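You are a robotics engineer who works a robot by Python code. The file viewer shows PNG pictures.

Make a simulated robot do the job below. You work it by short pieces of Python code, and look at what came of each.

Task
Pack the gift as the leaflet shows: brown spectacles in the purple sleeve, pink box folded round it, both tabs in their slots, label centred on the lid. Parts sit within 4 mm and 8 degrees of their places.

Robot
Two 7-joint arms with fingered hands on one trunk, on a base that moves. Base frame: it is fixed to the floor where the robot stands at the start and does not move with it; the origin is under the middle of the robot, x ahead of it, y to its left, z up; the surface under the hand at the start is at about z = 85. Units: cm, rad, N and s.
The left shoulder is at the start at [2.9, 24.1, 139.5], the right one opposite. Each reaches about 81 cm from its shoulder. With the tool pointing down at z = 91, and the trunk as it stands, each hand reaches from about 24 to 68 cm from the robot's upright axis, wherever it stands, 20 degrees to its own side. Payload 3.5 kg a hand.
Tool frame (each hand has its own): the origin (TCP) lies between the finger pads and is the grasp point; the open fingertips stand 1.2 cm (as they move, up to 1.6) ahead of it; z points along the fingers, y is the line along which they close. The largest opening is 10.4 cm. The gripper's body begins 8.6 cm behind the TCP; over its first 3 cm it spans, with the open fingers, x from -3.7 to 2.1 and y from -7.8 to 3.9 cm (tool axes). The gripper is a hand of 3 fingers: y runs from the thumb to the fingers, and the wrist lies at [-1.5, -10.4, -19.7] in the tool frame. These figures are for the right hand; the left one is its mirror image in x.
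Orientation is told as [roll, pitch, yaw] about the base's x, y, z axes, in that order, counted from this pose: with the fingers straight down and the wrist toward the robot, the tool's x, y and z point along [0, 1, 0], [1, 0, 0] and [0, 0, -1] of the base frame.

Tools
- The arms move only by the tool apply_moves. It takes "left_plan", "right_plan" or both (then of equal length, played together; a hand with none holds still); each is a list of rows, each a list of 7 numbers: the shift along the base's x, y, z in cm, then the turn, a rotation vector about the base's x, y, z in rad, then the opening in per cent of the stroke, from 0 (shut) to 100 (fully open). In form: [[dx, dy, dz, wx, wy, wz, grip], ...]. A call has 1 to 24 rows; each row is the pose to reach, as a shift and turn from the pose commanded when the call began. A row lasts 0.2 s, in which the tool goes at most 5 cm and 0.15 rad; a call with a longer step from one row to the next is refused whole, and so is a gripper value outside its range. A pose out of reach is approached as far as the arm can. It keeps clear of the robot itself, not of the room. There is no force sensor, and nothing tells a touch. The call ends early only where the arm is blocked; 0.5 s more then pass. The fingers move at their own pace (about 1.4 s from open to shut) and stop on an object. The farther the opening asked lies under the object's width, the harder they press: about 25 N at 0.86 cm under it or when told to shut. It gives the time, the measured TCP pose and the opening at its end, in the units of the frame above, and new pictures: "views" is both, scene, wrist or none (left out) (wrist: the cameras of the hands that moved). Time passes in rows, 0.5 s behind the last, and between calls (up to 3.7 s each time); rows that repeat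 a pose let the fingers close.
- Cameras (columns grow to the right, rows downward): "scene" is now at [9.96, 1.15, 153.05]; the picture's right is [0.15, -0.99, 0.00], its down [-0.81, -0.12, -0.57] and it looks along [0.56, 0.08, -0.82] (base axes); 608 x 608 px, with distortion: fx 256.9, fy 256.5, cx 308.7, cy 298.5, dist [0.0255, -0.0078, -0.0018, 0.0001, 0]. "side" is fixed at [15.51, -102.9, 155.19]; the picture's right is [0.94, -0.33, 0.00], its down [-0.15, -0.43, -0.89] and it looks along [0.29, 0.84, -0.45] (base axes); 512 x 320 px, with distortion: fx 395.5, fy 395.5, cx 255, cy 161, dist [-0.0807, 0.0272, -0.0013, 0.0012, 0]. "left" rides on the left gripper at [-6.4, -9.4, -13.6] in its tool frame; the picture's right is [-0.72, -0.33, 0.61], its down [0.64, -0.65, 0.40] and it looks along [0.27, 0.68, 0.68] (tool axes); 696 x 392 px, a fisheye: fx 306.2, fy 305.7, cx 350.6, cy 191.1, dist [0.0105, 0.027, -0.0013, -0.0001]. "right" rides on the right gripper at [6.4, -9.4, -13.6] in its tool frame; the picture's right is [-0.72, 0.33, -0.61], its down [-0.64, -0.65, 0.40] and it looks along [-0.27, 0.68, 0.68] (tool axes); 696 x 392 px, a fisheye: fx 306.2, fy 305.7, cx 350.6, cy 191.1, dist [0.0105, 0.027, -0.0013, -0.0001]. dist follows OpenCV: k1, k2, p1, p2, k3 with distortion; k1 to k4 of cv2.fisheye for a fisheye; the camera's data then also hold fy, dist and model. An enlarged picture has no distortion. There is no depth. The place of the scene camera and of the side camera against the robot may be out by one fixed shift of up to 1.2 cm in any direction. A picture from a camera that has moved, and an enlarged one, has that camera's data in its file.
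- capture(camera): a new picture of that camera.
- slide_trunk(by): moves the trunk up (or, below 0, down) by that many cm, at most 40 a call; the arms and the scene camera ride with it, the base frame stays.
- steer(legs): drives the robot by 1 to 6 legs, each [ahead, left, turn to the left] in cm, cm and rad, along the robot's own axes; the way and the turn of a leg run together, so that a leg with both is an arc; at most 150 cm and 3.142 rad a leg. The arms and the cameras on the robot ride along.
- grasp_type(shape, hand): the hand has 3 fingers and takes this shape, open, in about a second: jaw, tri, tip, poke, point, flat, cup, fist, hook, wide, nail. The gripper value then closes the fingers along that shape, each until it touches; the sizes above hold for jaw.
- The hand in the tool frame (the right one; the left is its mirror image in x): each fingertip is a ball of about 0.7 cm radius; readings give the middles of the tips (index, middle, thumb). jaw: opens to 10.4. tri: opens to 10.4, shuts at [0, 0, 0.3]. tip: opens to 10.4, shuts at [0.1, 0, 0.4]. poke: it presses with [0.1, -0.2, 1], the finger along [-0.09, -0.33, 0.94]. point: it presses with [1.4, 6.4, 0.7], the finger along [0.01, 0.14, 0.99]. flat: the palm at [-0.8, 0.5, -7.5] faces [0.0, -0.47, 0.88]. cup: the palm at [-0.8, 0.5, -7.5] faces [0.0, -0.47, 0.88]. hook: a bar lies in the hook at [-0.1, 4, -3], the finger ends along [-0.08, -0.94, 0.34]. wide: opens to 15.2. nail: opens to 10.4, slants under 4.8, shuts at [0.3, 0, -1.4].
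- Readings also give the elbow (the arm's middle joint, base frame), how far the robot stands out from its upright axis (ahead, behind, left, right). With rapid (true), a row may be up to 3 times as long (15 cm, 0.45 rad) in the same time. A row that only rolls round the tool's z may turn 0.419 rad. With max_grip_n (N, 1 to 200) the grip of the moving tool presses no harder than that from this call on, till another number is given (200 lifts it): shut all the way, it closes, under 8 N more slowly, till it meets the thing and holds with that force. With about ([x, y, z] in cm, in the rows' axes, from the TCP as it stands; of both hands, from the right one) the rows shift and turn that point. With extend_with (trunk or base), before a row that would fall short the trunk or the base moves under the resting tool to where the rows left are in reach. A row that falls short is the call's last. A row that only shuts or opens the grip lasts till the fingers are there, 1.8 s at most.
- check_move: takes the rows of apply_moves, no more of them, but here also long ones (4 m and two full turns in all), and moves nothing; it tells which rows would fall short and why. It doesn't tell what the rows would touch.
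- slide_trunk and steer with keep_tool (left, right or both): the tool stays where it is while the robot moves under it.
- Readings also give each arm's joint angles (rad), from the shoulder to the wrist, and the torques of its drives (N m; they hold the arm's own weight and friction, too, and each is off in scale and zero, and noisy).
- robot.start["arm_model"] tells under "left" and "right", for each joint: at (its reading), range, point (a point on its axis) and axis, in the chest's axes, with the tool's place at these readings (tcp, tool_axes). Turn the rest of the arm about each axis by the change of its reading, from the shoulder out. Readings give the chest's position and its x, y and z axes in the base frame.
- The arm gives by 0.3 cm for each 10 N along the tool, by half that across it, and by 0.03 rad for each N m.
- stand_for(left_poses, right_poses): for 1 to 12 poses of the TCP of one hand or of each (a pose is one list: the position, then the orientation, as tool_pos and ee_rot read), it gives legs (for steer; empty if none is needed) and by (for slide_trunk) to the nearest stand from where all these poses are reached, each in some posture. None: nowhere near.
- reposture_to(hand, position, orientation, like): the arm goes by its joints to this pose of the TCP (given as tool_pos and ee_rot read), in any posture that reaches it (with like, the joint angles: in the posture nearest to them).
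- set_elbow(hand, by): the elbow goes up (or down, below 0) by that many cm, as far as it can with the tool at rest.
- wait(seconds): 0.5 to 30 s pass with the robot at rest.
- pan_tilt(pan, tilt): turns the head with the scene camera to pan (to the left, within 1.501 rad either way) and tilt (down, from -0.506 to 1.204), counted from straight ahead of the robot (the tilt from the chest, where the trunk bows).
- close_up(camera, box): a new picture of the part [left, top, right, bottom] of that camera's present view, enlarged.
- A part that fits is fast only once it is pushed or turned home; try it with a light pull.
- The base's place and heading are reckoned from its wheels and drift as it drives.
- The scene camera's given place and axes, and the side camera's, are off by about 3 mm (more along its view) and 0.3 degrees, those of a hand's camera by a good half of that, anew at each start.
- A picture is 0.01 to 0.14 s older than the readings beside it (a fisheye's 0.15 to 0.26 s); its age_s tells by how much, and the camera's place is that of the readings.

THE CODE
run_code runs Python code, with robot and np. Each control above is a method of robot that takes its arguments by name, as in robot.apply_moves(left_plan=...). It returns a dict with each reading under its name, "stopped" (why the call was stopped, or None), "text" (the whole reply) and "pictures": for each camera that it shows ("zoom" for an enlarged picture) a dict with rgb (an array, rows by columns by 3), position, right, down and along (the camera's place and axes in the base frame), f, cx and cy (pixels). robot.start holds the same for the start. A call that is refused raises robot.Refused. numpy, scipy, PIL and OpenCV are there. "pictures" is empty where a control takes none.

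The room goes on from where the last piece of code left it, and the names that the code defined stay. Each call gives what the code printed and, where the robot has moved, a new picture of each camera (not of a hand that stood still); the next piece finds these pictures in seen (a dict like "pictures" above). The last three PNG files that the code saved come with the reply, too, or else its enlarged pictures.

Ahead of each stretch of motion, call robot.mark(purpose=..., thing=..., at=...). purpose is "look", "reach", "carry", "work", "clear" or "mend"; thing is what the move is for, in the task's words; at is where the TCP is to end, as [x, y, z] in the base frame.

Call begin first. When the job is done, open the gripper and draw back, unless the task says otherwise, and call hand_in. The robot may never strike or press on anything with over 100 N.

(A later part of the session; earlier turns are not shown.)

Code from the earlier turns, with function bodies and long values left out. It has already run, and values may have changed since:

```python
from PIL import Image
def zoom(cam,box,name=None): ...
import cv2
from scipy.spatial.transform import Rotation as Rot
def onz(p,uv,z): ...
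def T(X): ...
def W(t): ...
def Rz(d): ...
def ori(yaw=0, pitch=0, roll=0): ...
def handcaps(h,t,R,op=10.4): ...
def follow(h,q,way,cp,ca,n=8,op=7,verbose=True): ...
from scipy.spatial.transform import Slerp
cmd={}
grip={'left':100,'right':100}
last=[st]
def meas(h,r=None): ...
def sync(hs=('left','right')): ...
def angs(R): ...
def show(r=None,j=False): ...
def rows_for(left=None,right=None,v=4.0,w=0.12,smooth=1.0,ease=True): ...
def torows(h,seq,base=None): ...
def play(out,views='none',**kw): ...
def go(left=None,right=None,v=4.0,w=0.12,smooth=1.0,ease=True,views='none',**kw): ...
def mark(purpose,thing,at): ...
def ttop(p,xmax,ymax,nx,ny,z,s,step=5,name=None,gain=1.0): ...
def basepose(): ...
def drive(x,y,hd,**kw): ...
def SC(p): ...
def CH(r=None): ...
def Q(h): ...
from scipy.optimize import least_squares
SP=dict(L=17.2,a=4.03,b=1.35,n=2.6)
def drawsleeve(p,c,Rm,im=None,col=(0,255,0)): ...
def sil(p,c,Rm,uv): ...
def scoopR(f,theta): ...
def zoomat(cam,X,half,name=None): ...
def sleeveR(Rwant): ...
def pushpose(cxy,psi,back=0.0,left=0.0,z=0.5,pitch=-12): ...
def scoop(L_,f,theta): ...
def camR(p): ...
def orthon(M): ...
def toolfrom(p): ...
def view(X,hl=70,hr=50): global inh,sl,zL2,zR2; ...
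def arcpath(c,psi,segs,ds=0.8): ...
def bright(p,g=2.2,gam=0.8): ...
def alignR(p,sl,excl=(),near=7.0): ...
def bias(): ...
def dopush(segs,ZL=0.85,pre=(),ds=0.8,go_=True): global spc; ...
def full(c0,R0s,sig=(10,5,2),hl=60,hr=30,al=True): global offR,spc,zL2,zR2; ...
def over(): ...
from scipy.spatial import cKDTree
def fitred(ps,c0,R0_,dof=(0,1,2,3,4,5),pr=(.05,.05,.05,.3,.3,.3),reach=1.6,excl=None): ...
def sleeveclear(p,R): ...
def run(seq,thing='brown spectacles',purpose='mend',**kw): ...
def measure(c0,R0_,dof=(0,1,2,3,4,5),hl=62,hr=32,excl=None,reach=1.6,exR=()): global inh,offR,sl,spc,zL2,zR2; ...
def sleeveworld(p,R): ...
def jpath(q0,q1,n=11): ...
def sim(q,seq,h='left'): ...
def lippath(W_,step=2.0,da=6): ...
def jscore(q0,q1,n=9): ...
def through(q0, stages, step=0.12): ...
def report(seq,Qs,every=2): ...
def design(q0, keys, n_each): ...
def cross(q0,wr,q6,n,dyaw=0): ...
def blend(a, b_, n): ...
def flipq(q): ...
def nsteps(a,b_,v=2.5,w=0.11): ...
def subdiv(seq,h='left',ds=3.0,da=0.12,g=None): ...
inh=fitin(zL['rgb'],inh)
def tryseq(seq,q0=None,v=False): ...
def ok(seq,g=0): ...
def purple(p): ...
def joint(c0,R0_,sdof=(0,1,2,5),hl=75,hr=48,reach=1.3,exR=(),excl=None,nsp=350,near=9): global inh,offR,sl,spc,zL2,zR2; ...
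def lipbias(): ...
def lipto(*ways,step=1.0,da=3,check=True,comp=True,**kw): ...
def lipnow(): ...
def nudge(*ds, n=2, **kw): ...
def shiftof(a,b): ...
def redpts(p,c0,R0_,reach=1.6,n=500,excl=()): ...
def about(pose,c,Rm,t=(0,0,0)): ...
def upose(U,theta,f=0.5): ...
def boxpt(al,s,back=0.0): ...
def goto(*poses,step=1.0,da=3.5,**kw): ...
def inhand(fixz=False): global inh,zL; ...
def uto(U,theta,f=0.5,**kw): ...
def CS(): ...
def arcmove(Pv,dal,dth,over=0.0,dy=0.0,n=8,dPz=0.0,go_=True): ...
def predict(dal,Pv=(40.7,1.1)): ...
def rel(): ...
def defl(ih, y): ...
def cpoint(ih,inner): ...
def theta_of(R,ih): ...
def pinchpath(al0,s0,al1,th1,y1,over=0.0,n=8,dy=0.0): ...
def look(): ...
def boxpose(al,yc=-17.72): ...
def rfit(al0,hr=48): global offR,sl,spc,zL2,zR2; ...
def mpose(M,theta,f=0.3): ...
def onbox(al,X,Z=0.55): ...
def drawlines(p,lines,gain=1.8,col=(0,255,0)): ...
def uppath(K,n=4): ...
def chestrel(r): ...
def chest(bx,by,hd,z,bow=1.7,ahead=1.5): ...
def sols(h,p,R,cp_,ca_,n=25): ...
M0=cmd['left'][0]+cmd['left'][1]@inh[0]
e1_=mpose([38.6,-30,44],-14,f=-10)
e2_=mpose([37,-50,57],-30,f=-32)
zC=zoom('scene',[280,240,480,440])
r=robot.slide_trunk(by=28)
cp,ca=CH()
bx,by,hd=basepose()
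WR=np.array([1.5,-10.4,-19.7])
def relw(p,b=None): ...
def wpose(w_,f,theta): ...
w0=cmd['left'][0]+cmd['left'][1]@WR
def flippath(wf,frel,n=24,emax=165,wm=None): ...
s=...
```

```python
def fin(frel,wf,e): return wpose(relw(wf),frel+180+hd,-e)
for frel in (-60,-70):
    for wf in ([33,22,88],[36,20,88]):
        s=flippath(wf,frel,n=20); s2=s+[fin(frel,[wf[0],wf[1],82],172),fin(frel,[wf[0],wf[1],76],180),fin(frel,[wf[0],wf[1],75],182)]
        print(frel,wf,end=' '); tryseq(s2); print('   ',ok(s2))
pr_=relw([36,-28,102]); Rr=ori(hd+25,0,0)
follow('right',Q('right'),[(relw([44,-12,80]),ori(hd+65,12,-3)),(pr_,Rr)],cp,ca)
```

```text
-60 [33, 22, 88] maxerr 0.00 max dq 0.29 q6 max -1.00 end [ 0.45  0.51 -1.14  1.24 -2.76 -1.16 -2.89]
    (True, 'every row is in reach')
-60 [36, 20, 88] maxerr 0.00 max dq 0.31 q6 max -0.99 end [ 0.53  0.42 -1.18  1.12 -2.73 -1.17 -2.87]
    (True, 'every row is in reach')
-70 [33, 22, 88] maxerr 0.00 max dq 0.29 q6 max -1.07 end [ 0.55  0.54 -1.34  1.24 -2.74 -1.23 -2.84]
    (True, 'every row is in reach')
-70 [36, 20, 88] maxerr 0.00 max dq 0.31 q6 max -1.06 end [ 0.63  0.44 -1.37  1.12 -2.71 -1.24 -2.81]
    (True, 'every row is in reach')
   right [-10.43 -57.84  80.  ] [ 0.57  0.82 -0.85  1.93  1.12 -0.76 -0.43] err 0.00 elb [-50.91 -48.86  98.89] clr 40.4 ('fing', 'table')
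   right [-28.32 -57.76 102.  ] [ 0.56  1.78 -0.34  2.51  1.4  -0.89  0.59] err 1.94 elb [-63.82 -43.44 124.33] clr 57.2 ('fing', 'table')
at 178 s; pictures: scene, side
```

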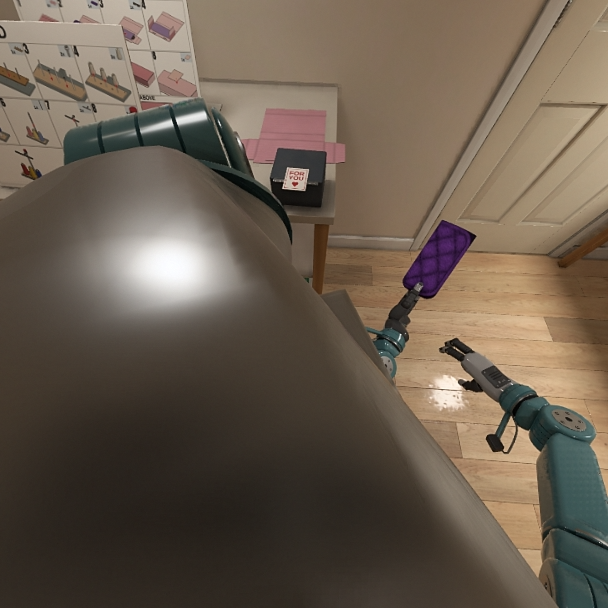

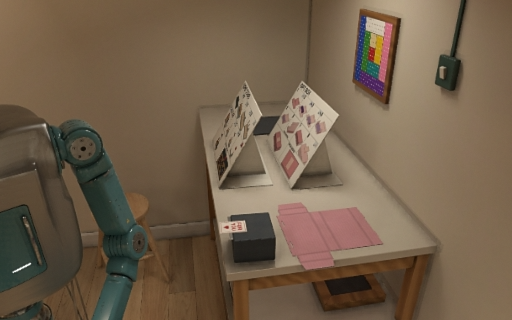

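```python
wayR=[(relw([50,-14,80]),ori(hd+60,18,-3)),(relw([52,-26,101]),ori(hd+22,15,0))]
follow('right',Q('right'),wayR,cp,ca)
N_=30; uu=np.cumsum(np.r_[0.35,0.7,np.ones(N_-4),0.7,0.35]); uu/=uu[-1]
def flipat(u,wf=[34,21,88],frel=-62,emax=165):
    f0=-33; f1=frel+180+hd; w_=w0+(relw(wf)-w0)*np.sin(u*np.pi/2); return wpose(w_,f0+(f1-f0)*u,-(31+(emax-31)*u))
sL=[flipat(u)+(0,) for u in uu]
def resample(seq,n,h):
    ps=np.array([cmd[h][0]]+[a[0] for a in seq]); Rs=Rot.from_matrix(np.array([cmd[h][1]]+[a[1] for a in seq])); gs=[grip[h]]+[a[2] for a in seq]; t_=np.linspace(0,1,len(ps)); u=np.linspace(0,1,n+1)[1:]
    return list(zip(np.stack([np.interp(u,t_,ps[:,k]) for k in range(3)],1),Slerp(t_,Rs)(u).as_matrix(),np.interp(u,t_,gs)))
sR=resample(rows_for(right=[w_+(100,) for w_ in wayR])['right'],N_,'right')
def steps(seq,h):
    P_=[cmd[h]]+[(a[0],a[1]) for a in seq]; return max(np.linalg.norm(a[0]-b[0]) for a,b in zip(P_,P_[1:])),max(np.linalg.norm(Rot.from_matrix(a[1]@b[1].T).as_rotvec()) for a,b in zip(P_,P_[1:]))
print(steps(sL,'left'),steps(sR,'right'))
print(min(np.linalg.norm(sleeveworld(a[0],a[1])-b[0],axis=1).min() for a,b in zip(sL,sR)))
print(robot.check_move(left_plan=torows('left',sL[1::2]),right_plan=torows('right',sR[1::2]))['text'])
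```

```text
right [ -9.56 -64.11  80.  ] [ 0.6   0.77 -0.79  1.72  1.32 -0.66 -0.64] err 0.00 elb [-49.54 -49.32  98.44] clr 40.9 ('fing', 'table')
   right [-19.44 -71.22 101.  ] [ 0.76  1.06 -0.44  2.15  0.98 -1.14  0.41] err 0.00 elb [-55.38 -51.45 106.83] clr 61.1 ('fing', 'table')
(np.float64(2.8874868267634968), np.float64(0.09932271621517211)) (np.float64(1.9104210946536462), np.float64(0.051353061205146856))
17.835949849509294
every row is in reach
left fingertips at the last pose, as now bent (base frame): [[-4.2, -47.1, 103.7], [-3.0, -48.2, 103.8], [-4.4, -47.8, 100.4]]
right fingertips at the last pose, as now bent (base frame): [[-27.0, -70.3, 101.8], [-28.3, -71.4, 101.8], [-32.8, -64.2, 99.6]]
at 178 s; pictures: scene, side
```

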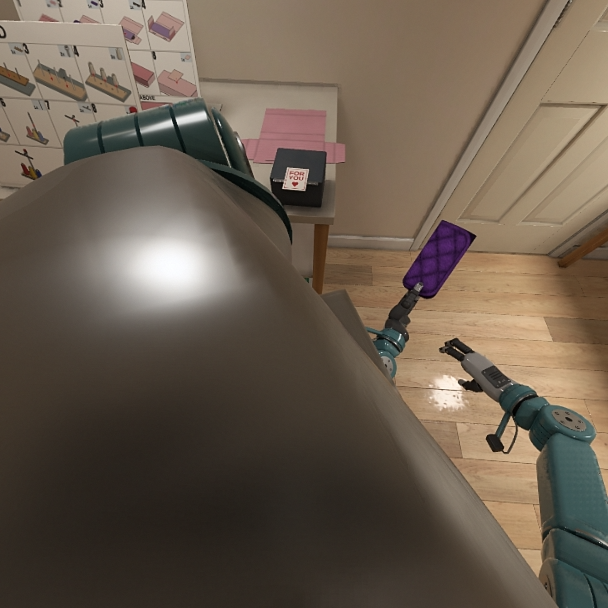

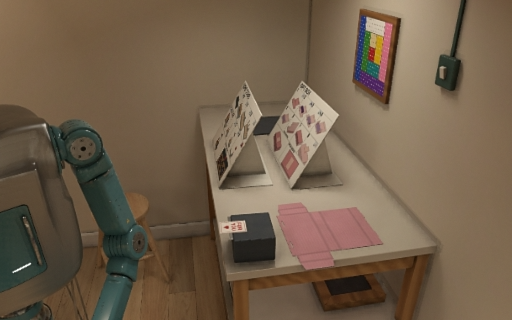

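```python
sL=resample(sL,24,'left'); sR=resample(sR,24,'right'); print(steps(sL,'left'))
mark('mend','purple sleeve with the spectacles',sL[-1][0]); play({'left':sL,'right':sR}); show(j=True); inhand()
```

```text
(np.float64(3.5611496984161186), np.float64(0.1241328876275532))
t 184.1 stopped None base [-19.16 -13.07] -63.7 chest z 118.78
  left [  3.68 -47.29 102.38] [  43.55   77.75 -170.  ] w 1.44 err [-0.12  0.16  0.05] 0.006 elb [21.87 -7.76 92.55]
     q [ 0.29  0.57 -0.77  1.79 -2.86 -0.97 -2.73] tq [ 6.04  1.69  3.32  4.92  0.24 -0.59 -0.02] tips [[-0.71, 1.22, 0.4], [1.09, 1.37, 0.49], [-0.1, -2.03, 0.28]]
  right [-19.29 -71.22 101.05] [-41.76  15.3   -0.4 ] w 10.29 err [ 0.15 -0.01  0.05] 0.009 elb [-55.39 -51.36 107.15]
     q [ 0.77  1.06 -0.46  2.15  0.96 -1.13  0.42] tq [ 8.34  5.63  5.64  1.48 -0.22  0.68  0.03] tips [[0.61, 5.37, 0.37], [-1.09, 5.88, 0.37], [0.08, -6.03, 0.24]]
mouth [ 0.12 -0.21 15.88] closed end [ 0.05 -0.46 -1.67] rot [-0.82  0.26  3.25] res 1.11
   lower [ -5.29 -59.69 106.63] upper [ -5.57 -60.14 104.35] theta -12.9
at 184 s; pictures: scene, right, left, side, 722_zoom.png
```

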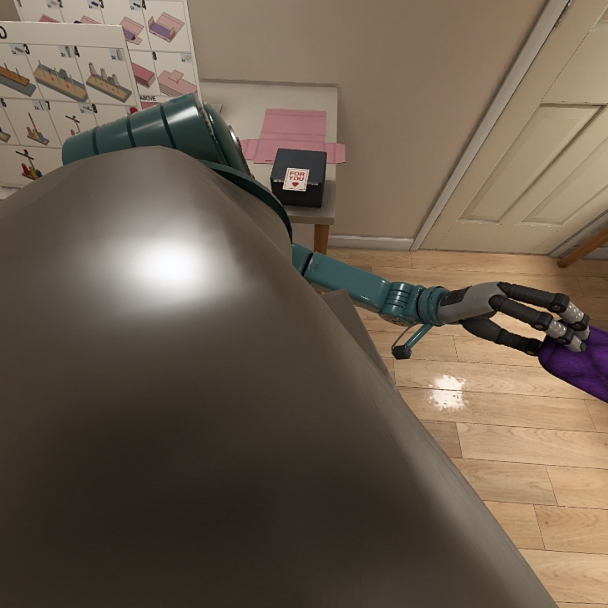

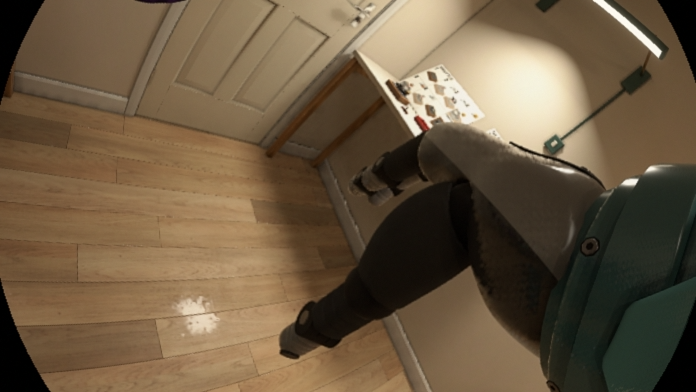

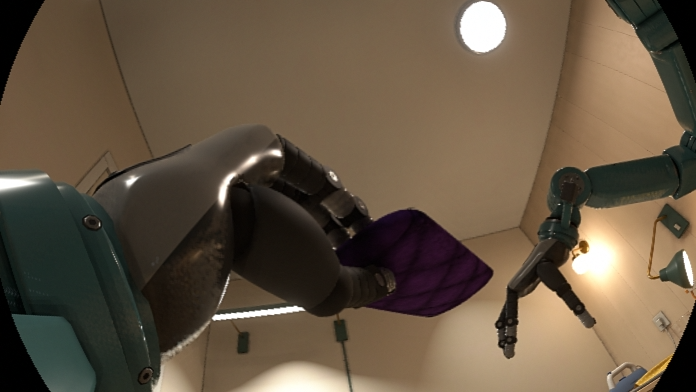

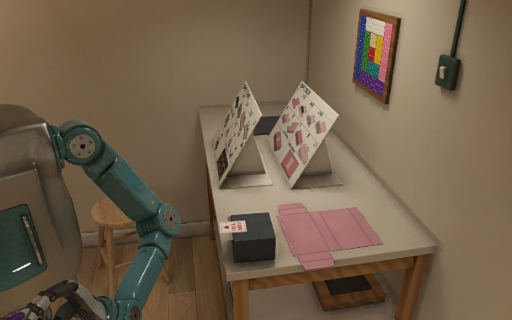

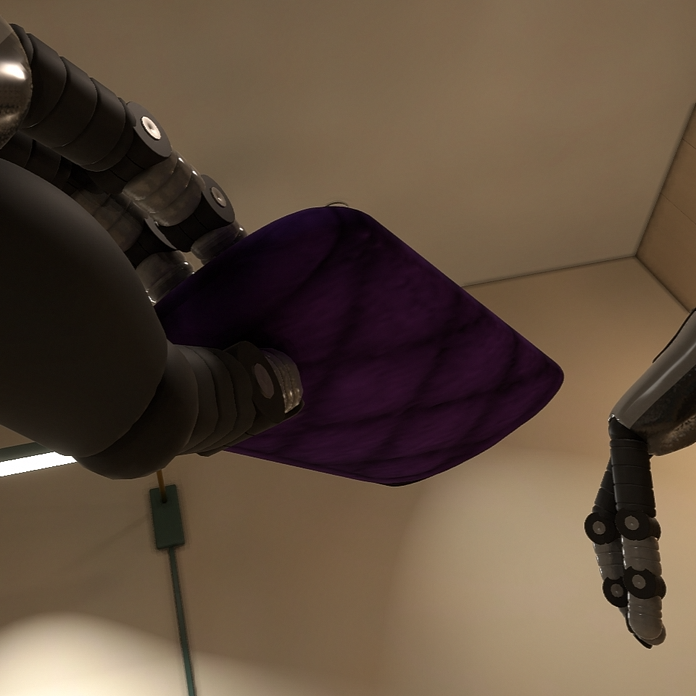

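```python
p=SC(zoom('scene',[190,60,370,240]))
ttop(p,100,30,70,60,z=85.1,s=12,step=5,name='a.png')
e=fin(-62,[34,21,75.8],180); print(ok([fin(-62,[34,21,82],172),e])); print('TCP rel',Rz(-hd)@(e[0]-[bx,by,0]))
```

```text
(True, 'every row is in reach')
TCP rel [42.43  3.01 85.99]
at 184 s; pictures: scene, side, a.png
```

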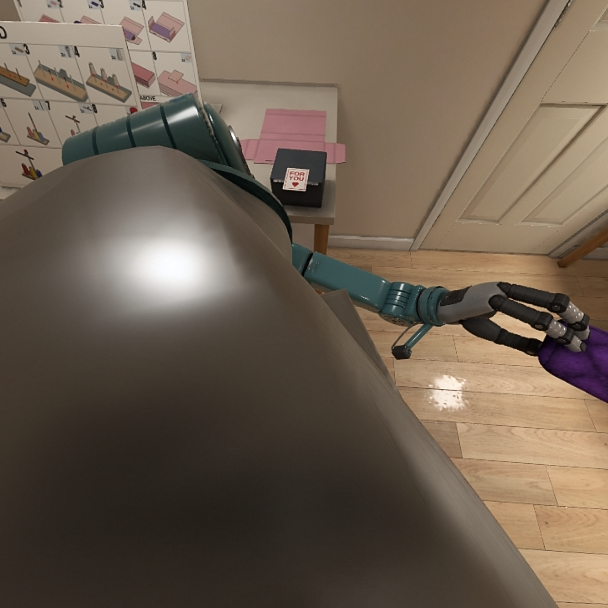

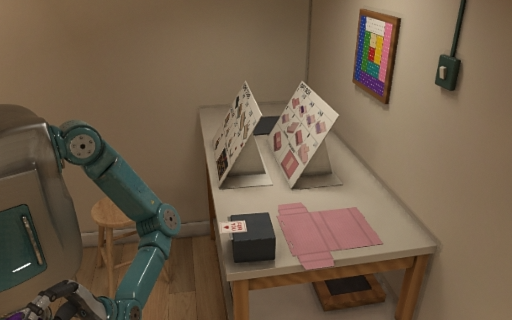

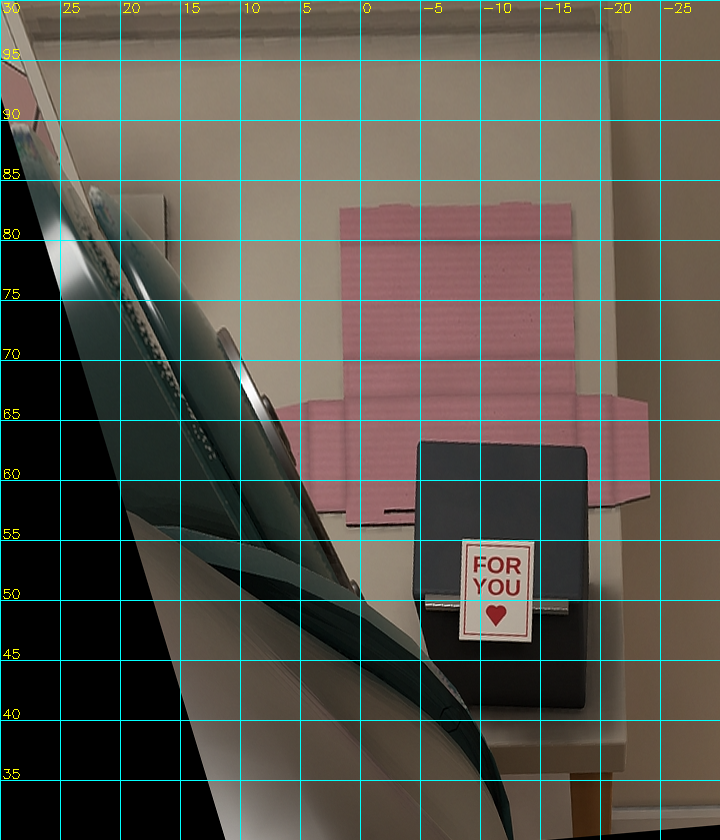

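```python
mark('mend','purple sleeve with the spectacles',[35,12,102])
r=drive(-4.4,-4.0,18)
r=robot.pan_tilt(pan=-0.3,tilt=0.75); last[0]=r; show(j=True)
p=SC(robot.capture(camera='scene')['pictures']['scene']); ttop(p,100,35,75,65,z=85.1,s=11,step=5,name='a.png')
```

```text
t 188.0 stopped None base [-3.41 -4.39] 14.4 chest z 118.79
  left [ 34.97  10.72 102.34] [ 121.53   77.69 -170.11] w 1.44 err [0. 0. 0.] 0.000 elb [-0.36 36.35 92.77]
  right [ 53.69 -16.5  100.95] [36.44 15.3  -0.23] w 10.29 err [0. 0. 0.] 0.000 elb [ 26.96 -47.88 107.15]
t 190.0 stopped None base [-3.4  -4.38] 14.4 chest z 118.79
  left [ 34.98  10.77 102.33] [ 121.53   77.69 -170.11] w 1.44 err [ 0.    0.05 -0.01] 0.000 elb [-0.36 36.35 92.77]
     q [ 0.29  0.57 -0.77  1.79 -2.86 -0.97 -2.73] tq [ 6.29  2.21  3.46  4.94  0.25 -0.65  0.03] tips [[-0.71, 1.22, 0.4], [1.09, 1.37, 0.49], [-0.1, -2.03, 0.28]]
  right [ 53.69 -16.45 100.95] [36.39 15.3  -0.4 ] w 10.29 err [0.   0.05 0.  ] 0.003 elb [ 26.96 -47.88 107.15]
     q [ 0.77  1.06 -0.46  2.15  0.96 -1.13  0.42] tq [ 8.42  5.83  5.67  1.58 -0.23  0.67  0.02] tips [[0.61, 5.37, 0.37], [-1.09, 5.88, 0.37], [0.08, -6.03, 0.24]]
at 190 s; pictures: scene, right, left, side, a.png
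```

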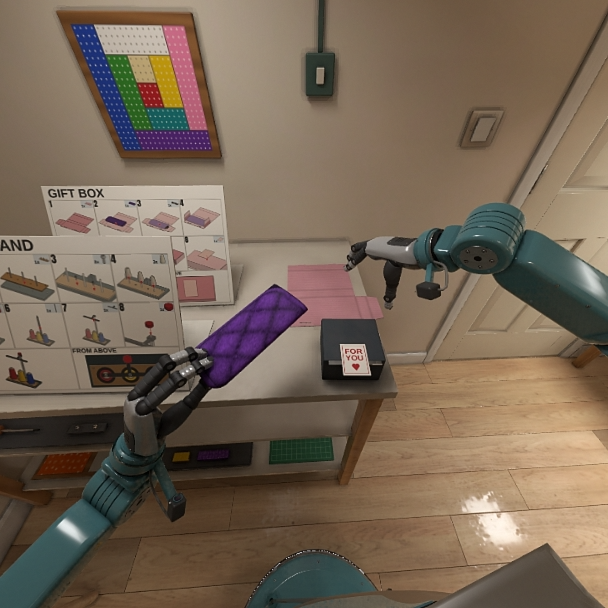

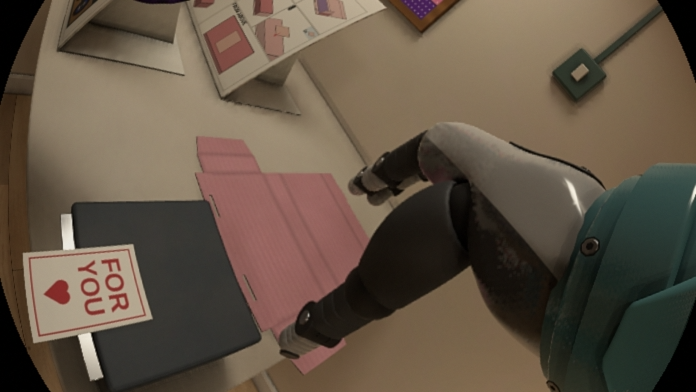

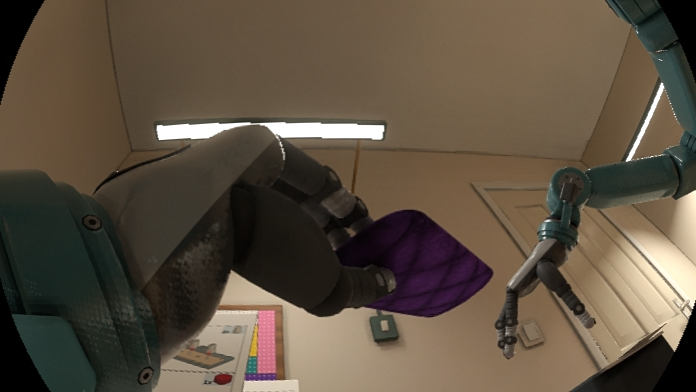

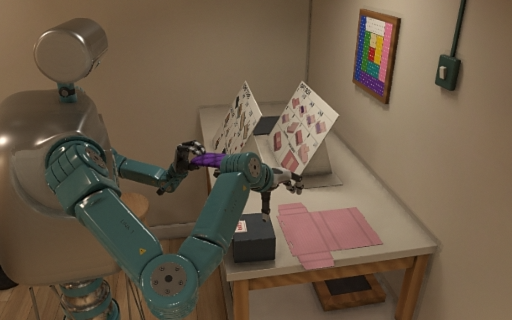

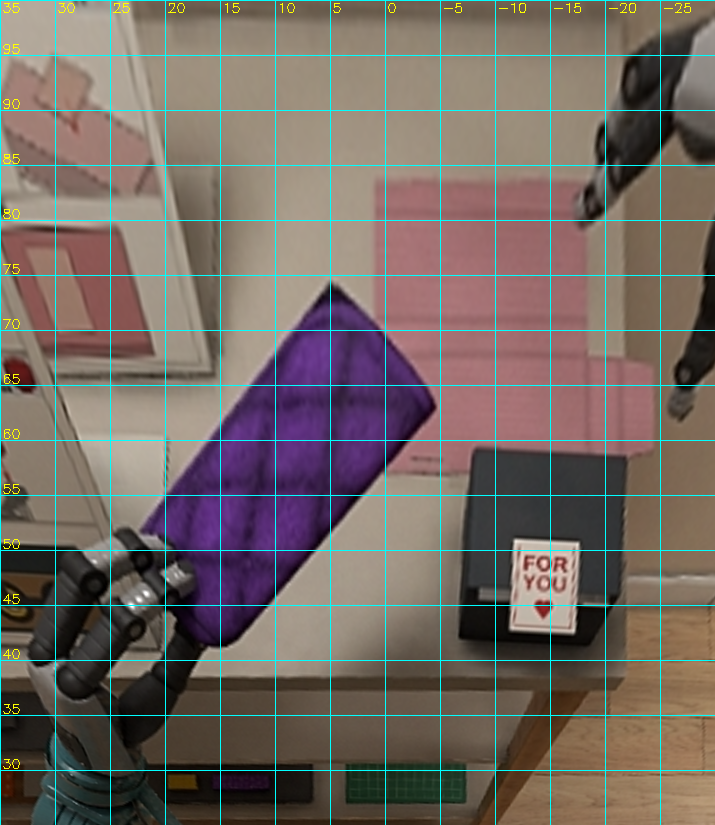

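```python
pR=robot.capture(camera='right')['pictures']['right']; ttop(pR,88,25,55,55,z=85.1,s=14,step=5,name='a.png',gain=1.3)
zs=SC(zoom('scene',[130,260,330,460])); ttop(zs,60,30,35,45,z=85.1,s=16,step=5,name='b.png',gain=1.2)
inhand(); print(angs(cmd['left'][1]))
```

```text
mouth [ 0.13 -0.24 15.97] closed end [ 0.09 -0.44 -1.57] rot [-0.63  0.13  2.92] res 0.78
   lower [ 45.29  -0.67 106.59] upper [ 45.66  -1.04 104.3 ] theta -12.8
[ 121.53   77.69 -170.11]
at 190 s; pictures: a.png, b.png
```

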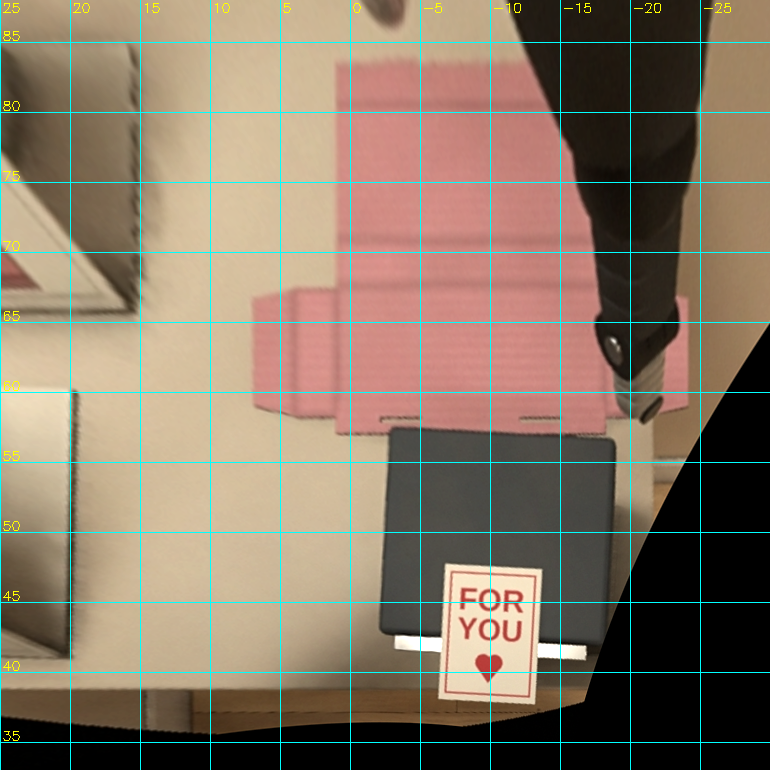

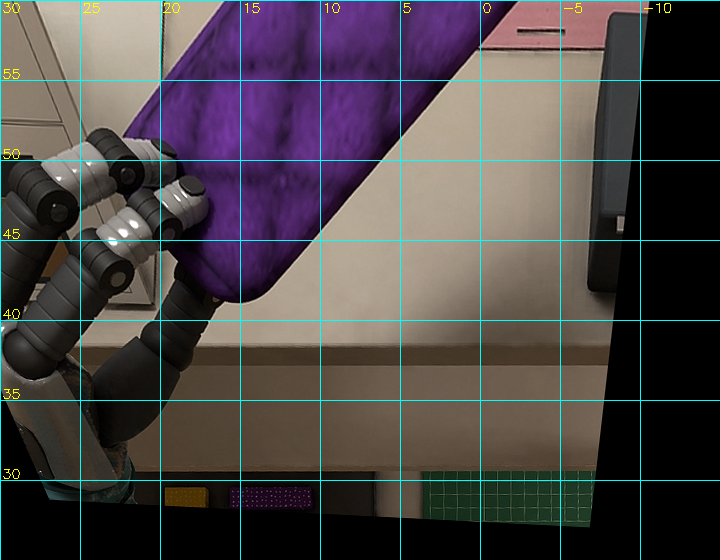

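```python
z1=zoomat('right',np.array([62,4,85.2]),42); z2=zoom('side',[270,195,390,275]); z3=zoomat('right',np.array([80,-2,85.2]),42)
Image.fromarray(np.hstack([bright(z1,1.5),bright(z3,1.5)])).save('a.png'); Image.fromarray(bright(z2,1.4)).resize((1280,int(1280*z2['rgb'].shape[0]/z2['rgb'].shape[1])),Image.LANCZOS).save('b.png')
z4=zoom('scene',[170,185,240,310]); z5=zoomat('right',np.array([72,22,97]),75)
Image.fromarray(bright(z5,1.4)).save('c.png')
```

```text
at 190 s; pictures: a.png, b.png, c.png
```

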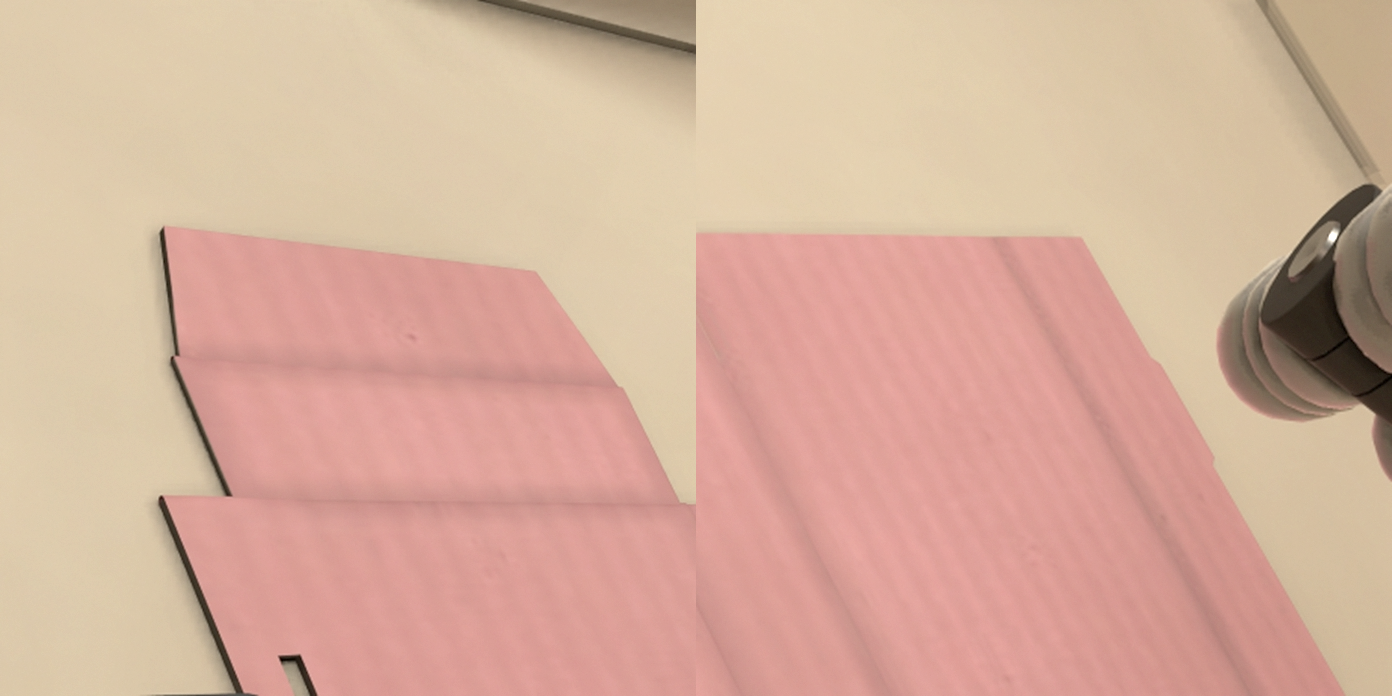

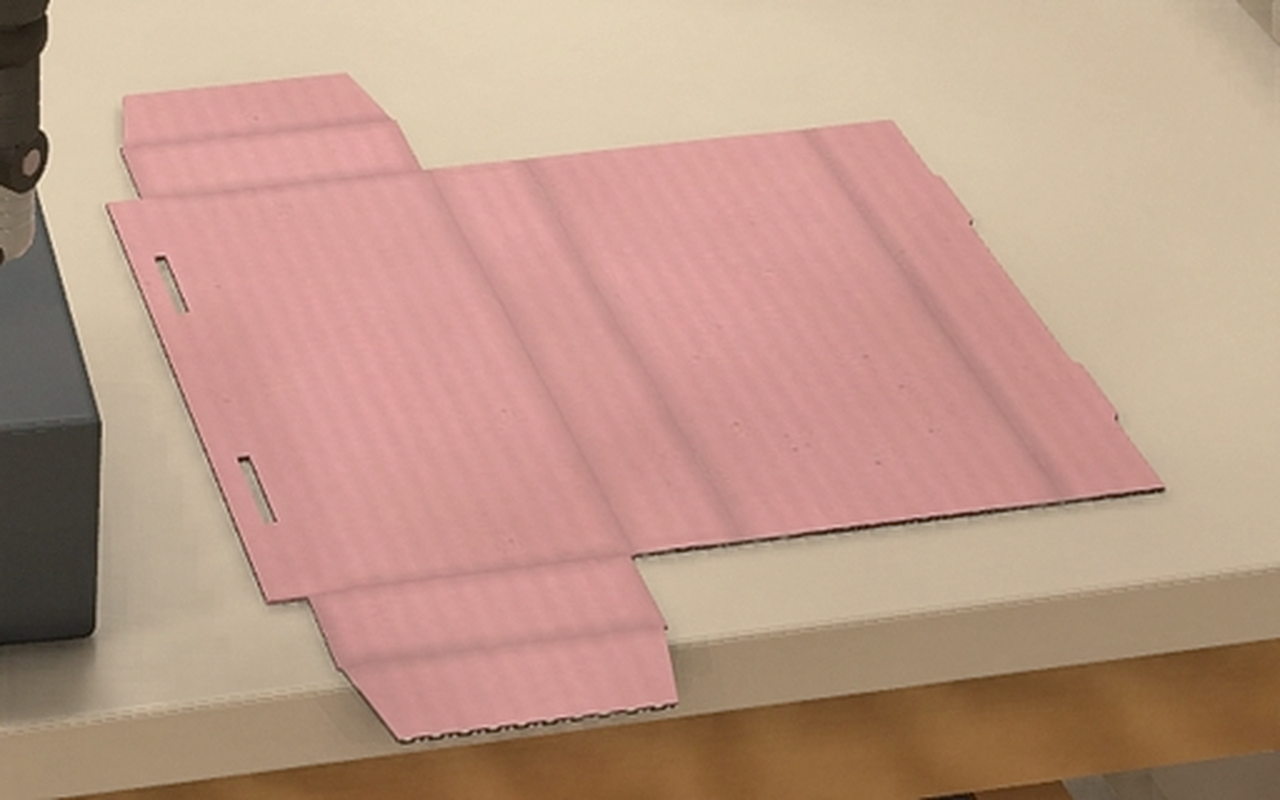

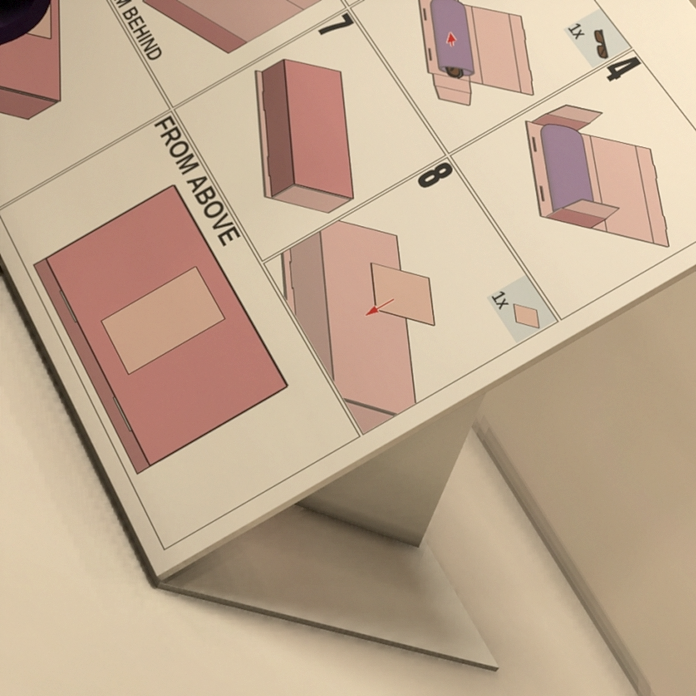

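```python
cp,ca=CH(); bx,by,hd=basepose()
Rlay=sleeveR(scoopR(-44+180,-179)); play_=np.array([35.9,13.0,87.0])
print('mouth',play_+Rlay@inh[0],'closed',play_+Rlay@(inh[0]+inh[1]@[-SP['L'],0,0]),'centre',play_+Rlay@(inh[0]+inh[1]@[-SP['L']/2,0,0]),'thumb',play_+Rlay@[0,-2.0,0.3])
Rmid=sleeveR(scoopR(-45+180,-174))
cS=play_+Rlay@(inh[0]+inh[1]@[-SP['L']/2,0,0])
wayL=[(play_+[-0.5,-0.5,5],Rmid,0),(play_,Rlay,0)]
wayR=[([51,-11,102],ori(40,12,0),100),([cS[0]+0.3,cS[1]-0.4,95.5],ori(46,4,0),100)]
follow('left',Q('left'),[w_[:2] for w_ in wayL],cp,ca,op=2); follow('right',Q('right'),[w_[:2] for w_ in wayR],cp,ca,op=10)
oL=rows_for(left=wayL,v=1.8)['left']; oR=rows_for(right=wayR,v=3.0)['right']; print(len(oL),len(oR))
lag=5; n=max(len(oL),len(oR)+lag)
oL=oL+[oL[-1]]*(n-len(oL)); oR=[cmd['right']+(100,)]*(n-len(oR))+oR
def handpts(h,p,R,op=10.4):
    return np.vstack([np.linspace(a,b,6) for n_,a,b,r_ in handcaps(h,p,R,op)])
print([round(cKDTree(sleeveworld(a[0],a[1])).query(handpts('right',b[0],b[1]))[0].min(),1) for a,b in zip(oL,oR)])
print(robot.check_move(left_plan=torows('left',oL),right_plan=torows('right',oR))['text'])
```

```text
mouth [47.44  1.96 86.85] closed [34.82 14.14 86.55] centre [41.13  8.05 86.7 ] thumb [36.05 12.71 85.  ]
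   left [35.4 12.5 92. ] [ 0.38  0.6  -1.01  1.48 -2.74 -1.18 -2.87] err 0.00 elb [ 1.23 37.55 93.4 ] clr 5.1 ('ttip', 'table')
   left [35.9 13.  87. ] [ 0.42  0.58 -1.1   1.32 -2.72 -1.23 -2.88] err 0.00 elb [ 2.26 36.95 93.19] clr 1.5 ('ttip', 'table')
   right [ 51. -11. 102.] [ 0.92  0.9  -0.57  2.18  0.93 -1.33  0.48] err 0.00 elb [ 30.31 -43.6  105.91] clr 6.3 ('ttip', 'disp')
   right [41.43  7.65 95.5 ] [ 1.04  0.32 -1.    2.07  0.56 -1.6   0.72] err 0.00 elb [ 34.34 -26.59 101.29] clr 4.7 ('ttip', 'disp')
11 12
[np.float64(16.9), np.float64(17.7), np.float64(18.0), np.float64(18.2), np.float64(18.5), np.float64(18.2), np.float64(17.3), np.float64(16.2), np.float64(15.5), np.float64(14.6), np.float64(13.3), np.float64(11.7), np.float64(10.6), np.float64(9.7), np.float64(8.9), np.float64(8.1), np.float64(7.7)]
every row is in reach
left fingertips at the last pose, as now bent (base frame): [[37.3, 6.6, 88.2], [38.8, 7.6, 88.3], [37.6, 6.9, 85.0]]
right fingertips at the last pose, as now bent (base frame): [[46.0, 4.8, 95.6], [47.5, 3.8, 95.6], [37.3, -2.5, 95.0]]
at 190 s; pictures: scene, side
```

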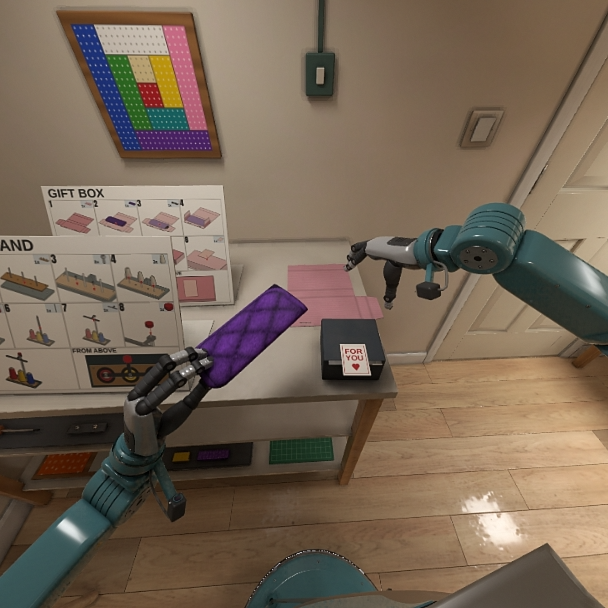

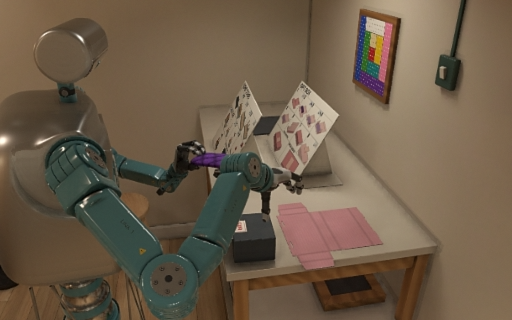

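```python
mark('mend','purple sleeve with the spectacles',play_); play({'left':oL,'right':oR}); show(j=True)
pR=robot.capture(camera='right')['pictures']['right']
follow('right',Q('right'),[([cS[0],cS[1],86.5],ori(46,0,0))],*CH(),op=10)
zr=zoomat('right',cS,110); zs=SC(zoomat('scene',cS,60))
p,R=meas('left'); sl=(p+R@inh[0],R@inh[1])
for z_,n_ in ((zr,'a.png'),(zs,'b.png')):
    q=dict(z_); q['rgb']=bright(z_,1.3); Image.fromarray(drawsleeve(q,*sl)).save(n_)
```

```text
t 193.8 stopped None base [-3.4  -4.38] 14.4 chest z 118.79
  left [35.97 13.11 87.19] [ 51.34  87.09 -95.34] w 1.46 err [0.07 0.11 0.19] 0.003 elb [ 0.66 35.31 92.09]
     q [ 0.32  0.53 -0.91  1.33 -2.88 -1.19 -2.78] tq [ 6.7   2.53  3.1   4.16  0.27 -0.85  0.04] tips [[-0.61, 1.24, 0.42], [1.01, 1.25, 0.48], [-0.16, -2.15, 0.29]]
  right [41.48  7.73 95.52] [45.73  4.01 -0.  ] w 10.29 err [0.05 0.08 0.02] 0.005 elb [ 34.35 -26.37 101.26]
     q [ 1.03  0.31 -0.99  2.07  0.55 -1.61  0.71] tq [11.32 -1.5   4.48  2.38 -0.45  0.6   0.02] tips [[0.61, 5.37, 0.37], [-1.09, 5.88, 0.37], [0.08, -6.03, 0.24]]
   right [41.13  8.05 86.5 ] [ 0.9   0.32 -1.09  1.93  0.45 -1.43  0.68] err 0.00 elb [ 31.77 -27.11  98.1 ] clr -0.0 ('ftip', 'table')
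at 194 s; pictures: scene, right, left, side, a.png, b.png
```

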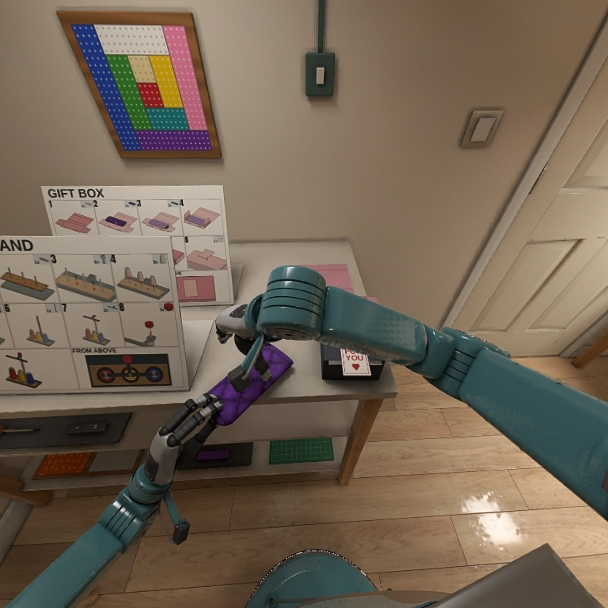

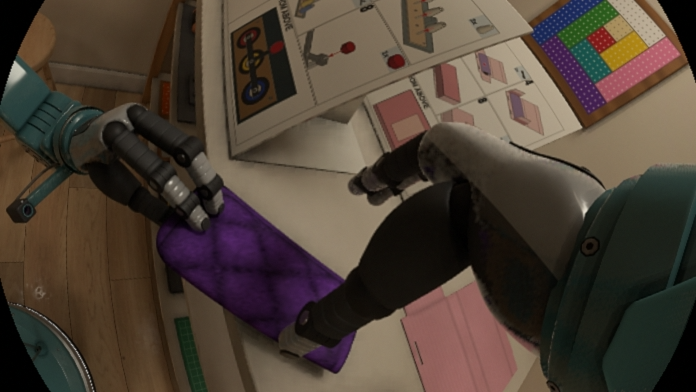

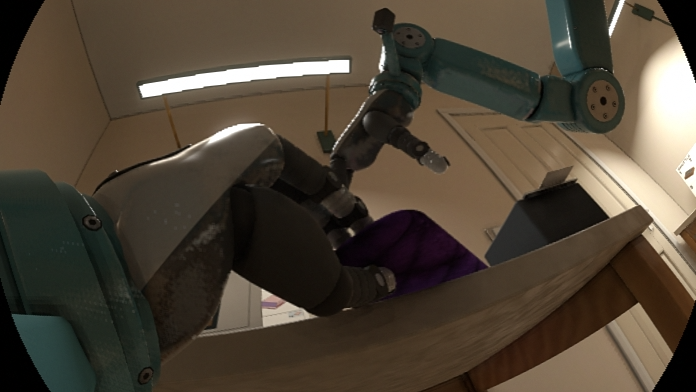

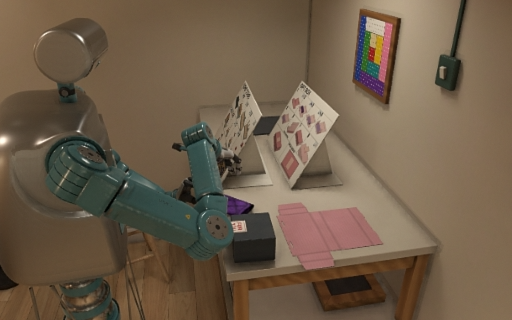

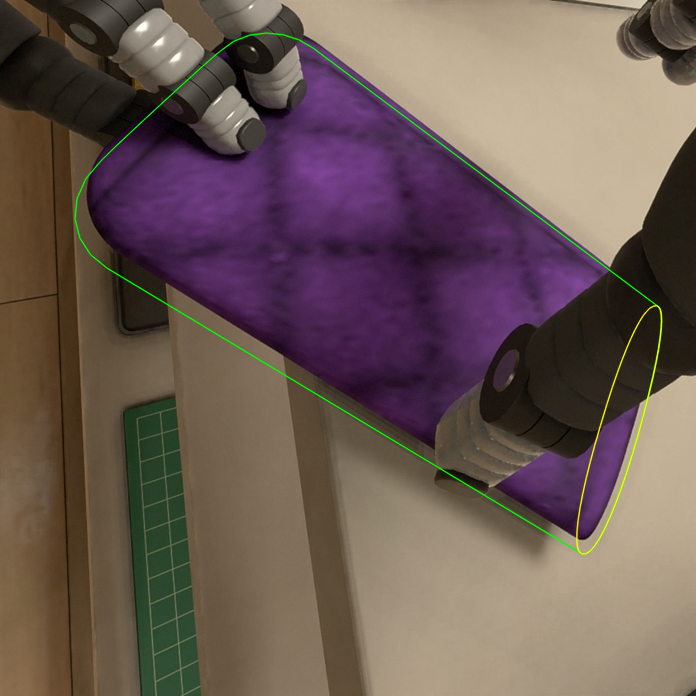

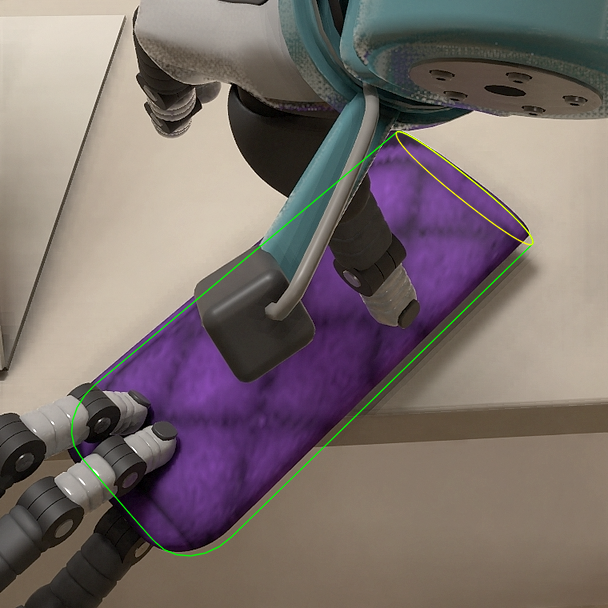

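```python
def fitsleeve(ps,s0,dof=(0,1,2,3,4,5),near=0.7,excl=None,pr=(.3,.3,.3,3,3,3),draw=True):
    s0=(np.array(s0[0],float),s0[1]); cur=s0
    for it,nr in enumerate((near,0.3)):
        C=[]
        for i,p in enumerate(ps):
            m=cv2.morphologyEx(purple(p).astype(np.uint8),cv2.MORPH_CLOSE,np.ones((5,5),np.uint8))
            if PINKEX: pass
            c=np.vstack([k[:,0] for k in cv2.findContours(m,cv2.RETR_EXTERNAL,cv2.CHAIN_APPROX_NONE)[0] if len(k)>60])[::5].astype(float)
            H_,W_=m.shape; c=c[(c[:,0]>3)&(c[:,1]>3)&(c[:,0]<W_-4)&(c[:,1]<H_-4)]
            for (x0,y0,x1,y1) in (excl[i] if excl else ()): c=c[~((c[:,0]>=x0)&(c[:,0]<=x1)&(c[:,1]>=y0)&(c[:,1]<=y1))]
            s_=p['f']/np.linalg.norm(W(cur[0]+cur[1]@[-8,0,0])-p['position']); c=c[np.abs(sil(p,*cur,c))<nr*s_]; C.append((c,s_))
        def pose(u):
            w=np.zeros(6); w[list(dof)]=u; Rm=s0[1]@Rot.from_rotvec(w[3:]).as_matrix(); c=s0[0]+s0[1]@[-SP['L']/2,0,0]+w[:3]; return (c+Rm@[SP['L']/2,0,0],Rm),w
        f=lambda u:np.concatenate([sil(p,*pose(u)[0],c)/s_*10 for p,(c,s_) in zip(ps,C)]+[pose(u)[1]*pr])
        s=least_squares(f,np.zeros(len(dof))+1e-3,loss='soft_l1',x_scale=np.array([1,1,1,.05,.05,.05])[list(dof)]); cur=pose(s.x)[0]
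    c=cur[0]+cur[1]@[-SP['L']/2,0,0]; Rm=cur[1]
    print('sleeve centre',c,'mouth',cur[0],'yaw %.1f elev %.1f roll %.1f'%(np.degrees(np.arctan2(Rm[1,0],Rm[0,0])),np.degrees(np.arcsin(Rm[2,0])),np.degrees(np.arcsin(Rm[2,1]))),'res %.2f mm'%np.abs(s.fun[:-6]).mean(),[len(k[0]) for k in C])
    if draw:
        ims=[]
        for p in ps:
            q=dict(p); q['rgb']=bright(p,1.3); im=drawsleeve(q,*cur); ims.append(np.array(Image.fromarray(im).resize((int(im.shape[1]*696/im.shape[0]),696))))
        Image.fromarray(np.hstack(ims)).save('a.png')
    return cur
PINKEX=False
sl=fitsleeve([zr,zs],sl,excl=[[(100,0,310,160),(430,320,696,490),(560,200,696,410)],[(60,380,180,500),(190,130,420,390)]])
for uv in [(283,355),(300,500),(330,690)]: print(T(onz(zr,uv,85.1)))
for uv in [(323,385),(345,560),(365,690)]: print(T(onz(zr,uv,85.1)))
for uv in [(375,412),(600,400)]: print(T(onz(zs,uv,85.1)))
```

```text
sleeve centre [41.47  8.51 86.65] mouth [47.69  2.34 87.03] yaw -44.8 elev 2.5 roll -1.1 res 0.52 mm [159, 119]
[37.63  6.98 85.1 ]
[37.56  3.23 85.1 ]
[37.66 -1.11 85.1 ]
[38.6   5.89 85.1 ]
[38.48  1.42 85.1 ]
[38.49 -1.53 85.1 ]
[38.43  5.38 85.1 ]
[38.47 -3.49 85.1 ]
at 194 s; pictures: a.png
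```

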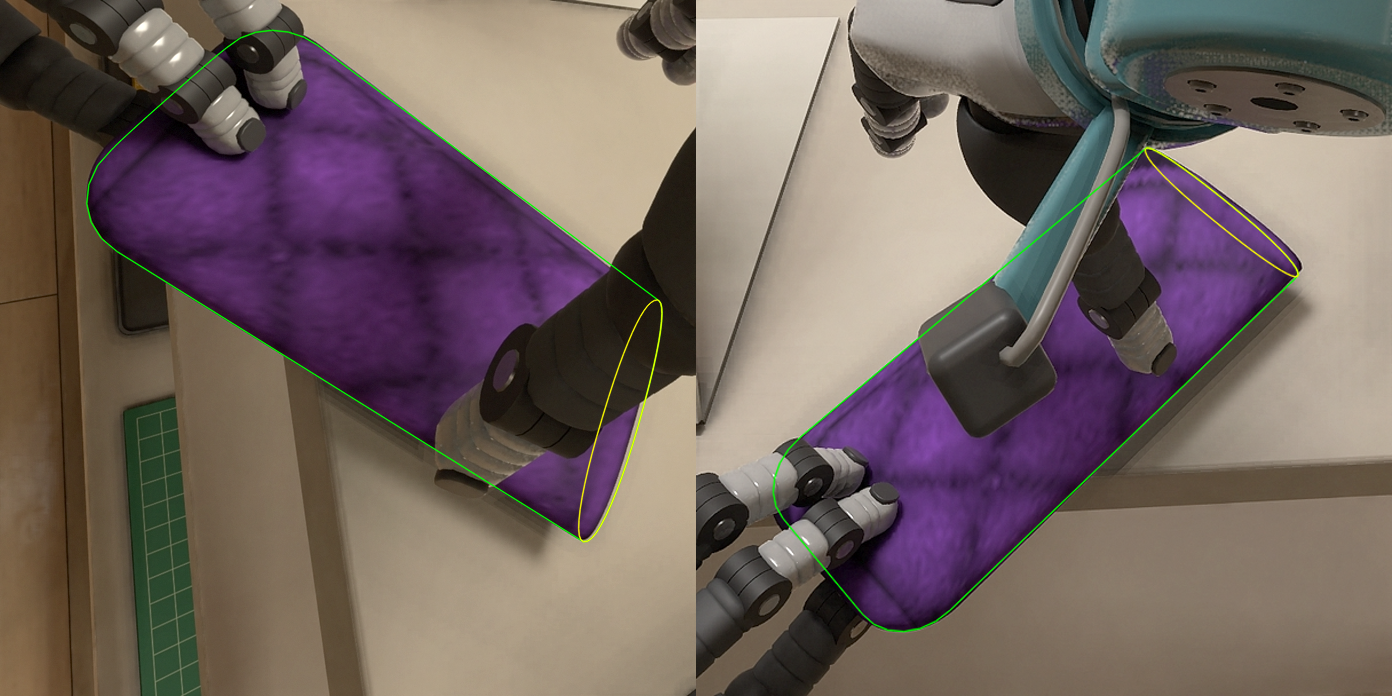

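```python
cS=sl[0]+sl[1]@[-SP['L']/2,0,0]; Rg=sl[1]@np.diag([-1,1,-1]); pg=cS+[0,0,0.2]+sl[1]@[0.2,0.05,0]
print(angs(Rg),pg)
mark('reach','purple sleeve',pg)
go(right=[(pg+[0,0,3.5],Rg,100),(pg,Rg,100)],v=2.0)
zr=zoom('right',[130,60,480,392]); Image.fromarray(bright(zr,1.4)).save('a.png')
```

```text
[45.18 -1.14 -2.45] [41.64  8.4  86.86]
t 195.5 stopped None base [-3.4  -4.38] 14.4 chest z 118.75
  left [35.97 13.12 87.19] [ 51.06  86.97 -95.34] w 1.46 err [0.07 0.12 0.19] 0.003 elb [ 0.55 35.66 91.83]
  right [41.67  8.38 87.04] [45.04 -1.2  -2.41] w 10.29 err [ 0.03 -0.02  0.18] 0.003 elb [ 32.79 -25.88  98.97]
at 196 s; pictures: scene, right, side, a.png
```

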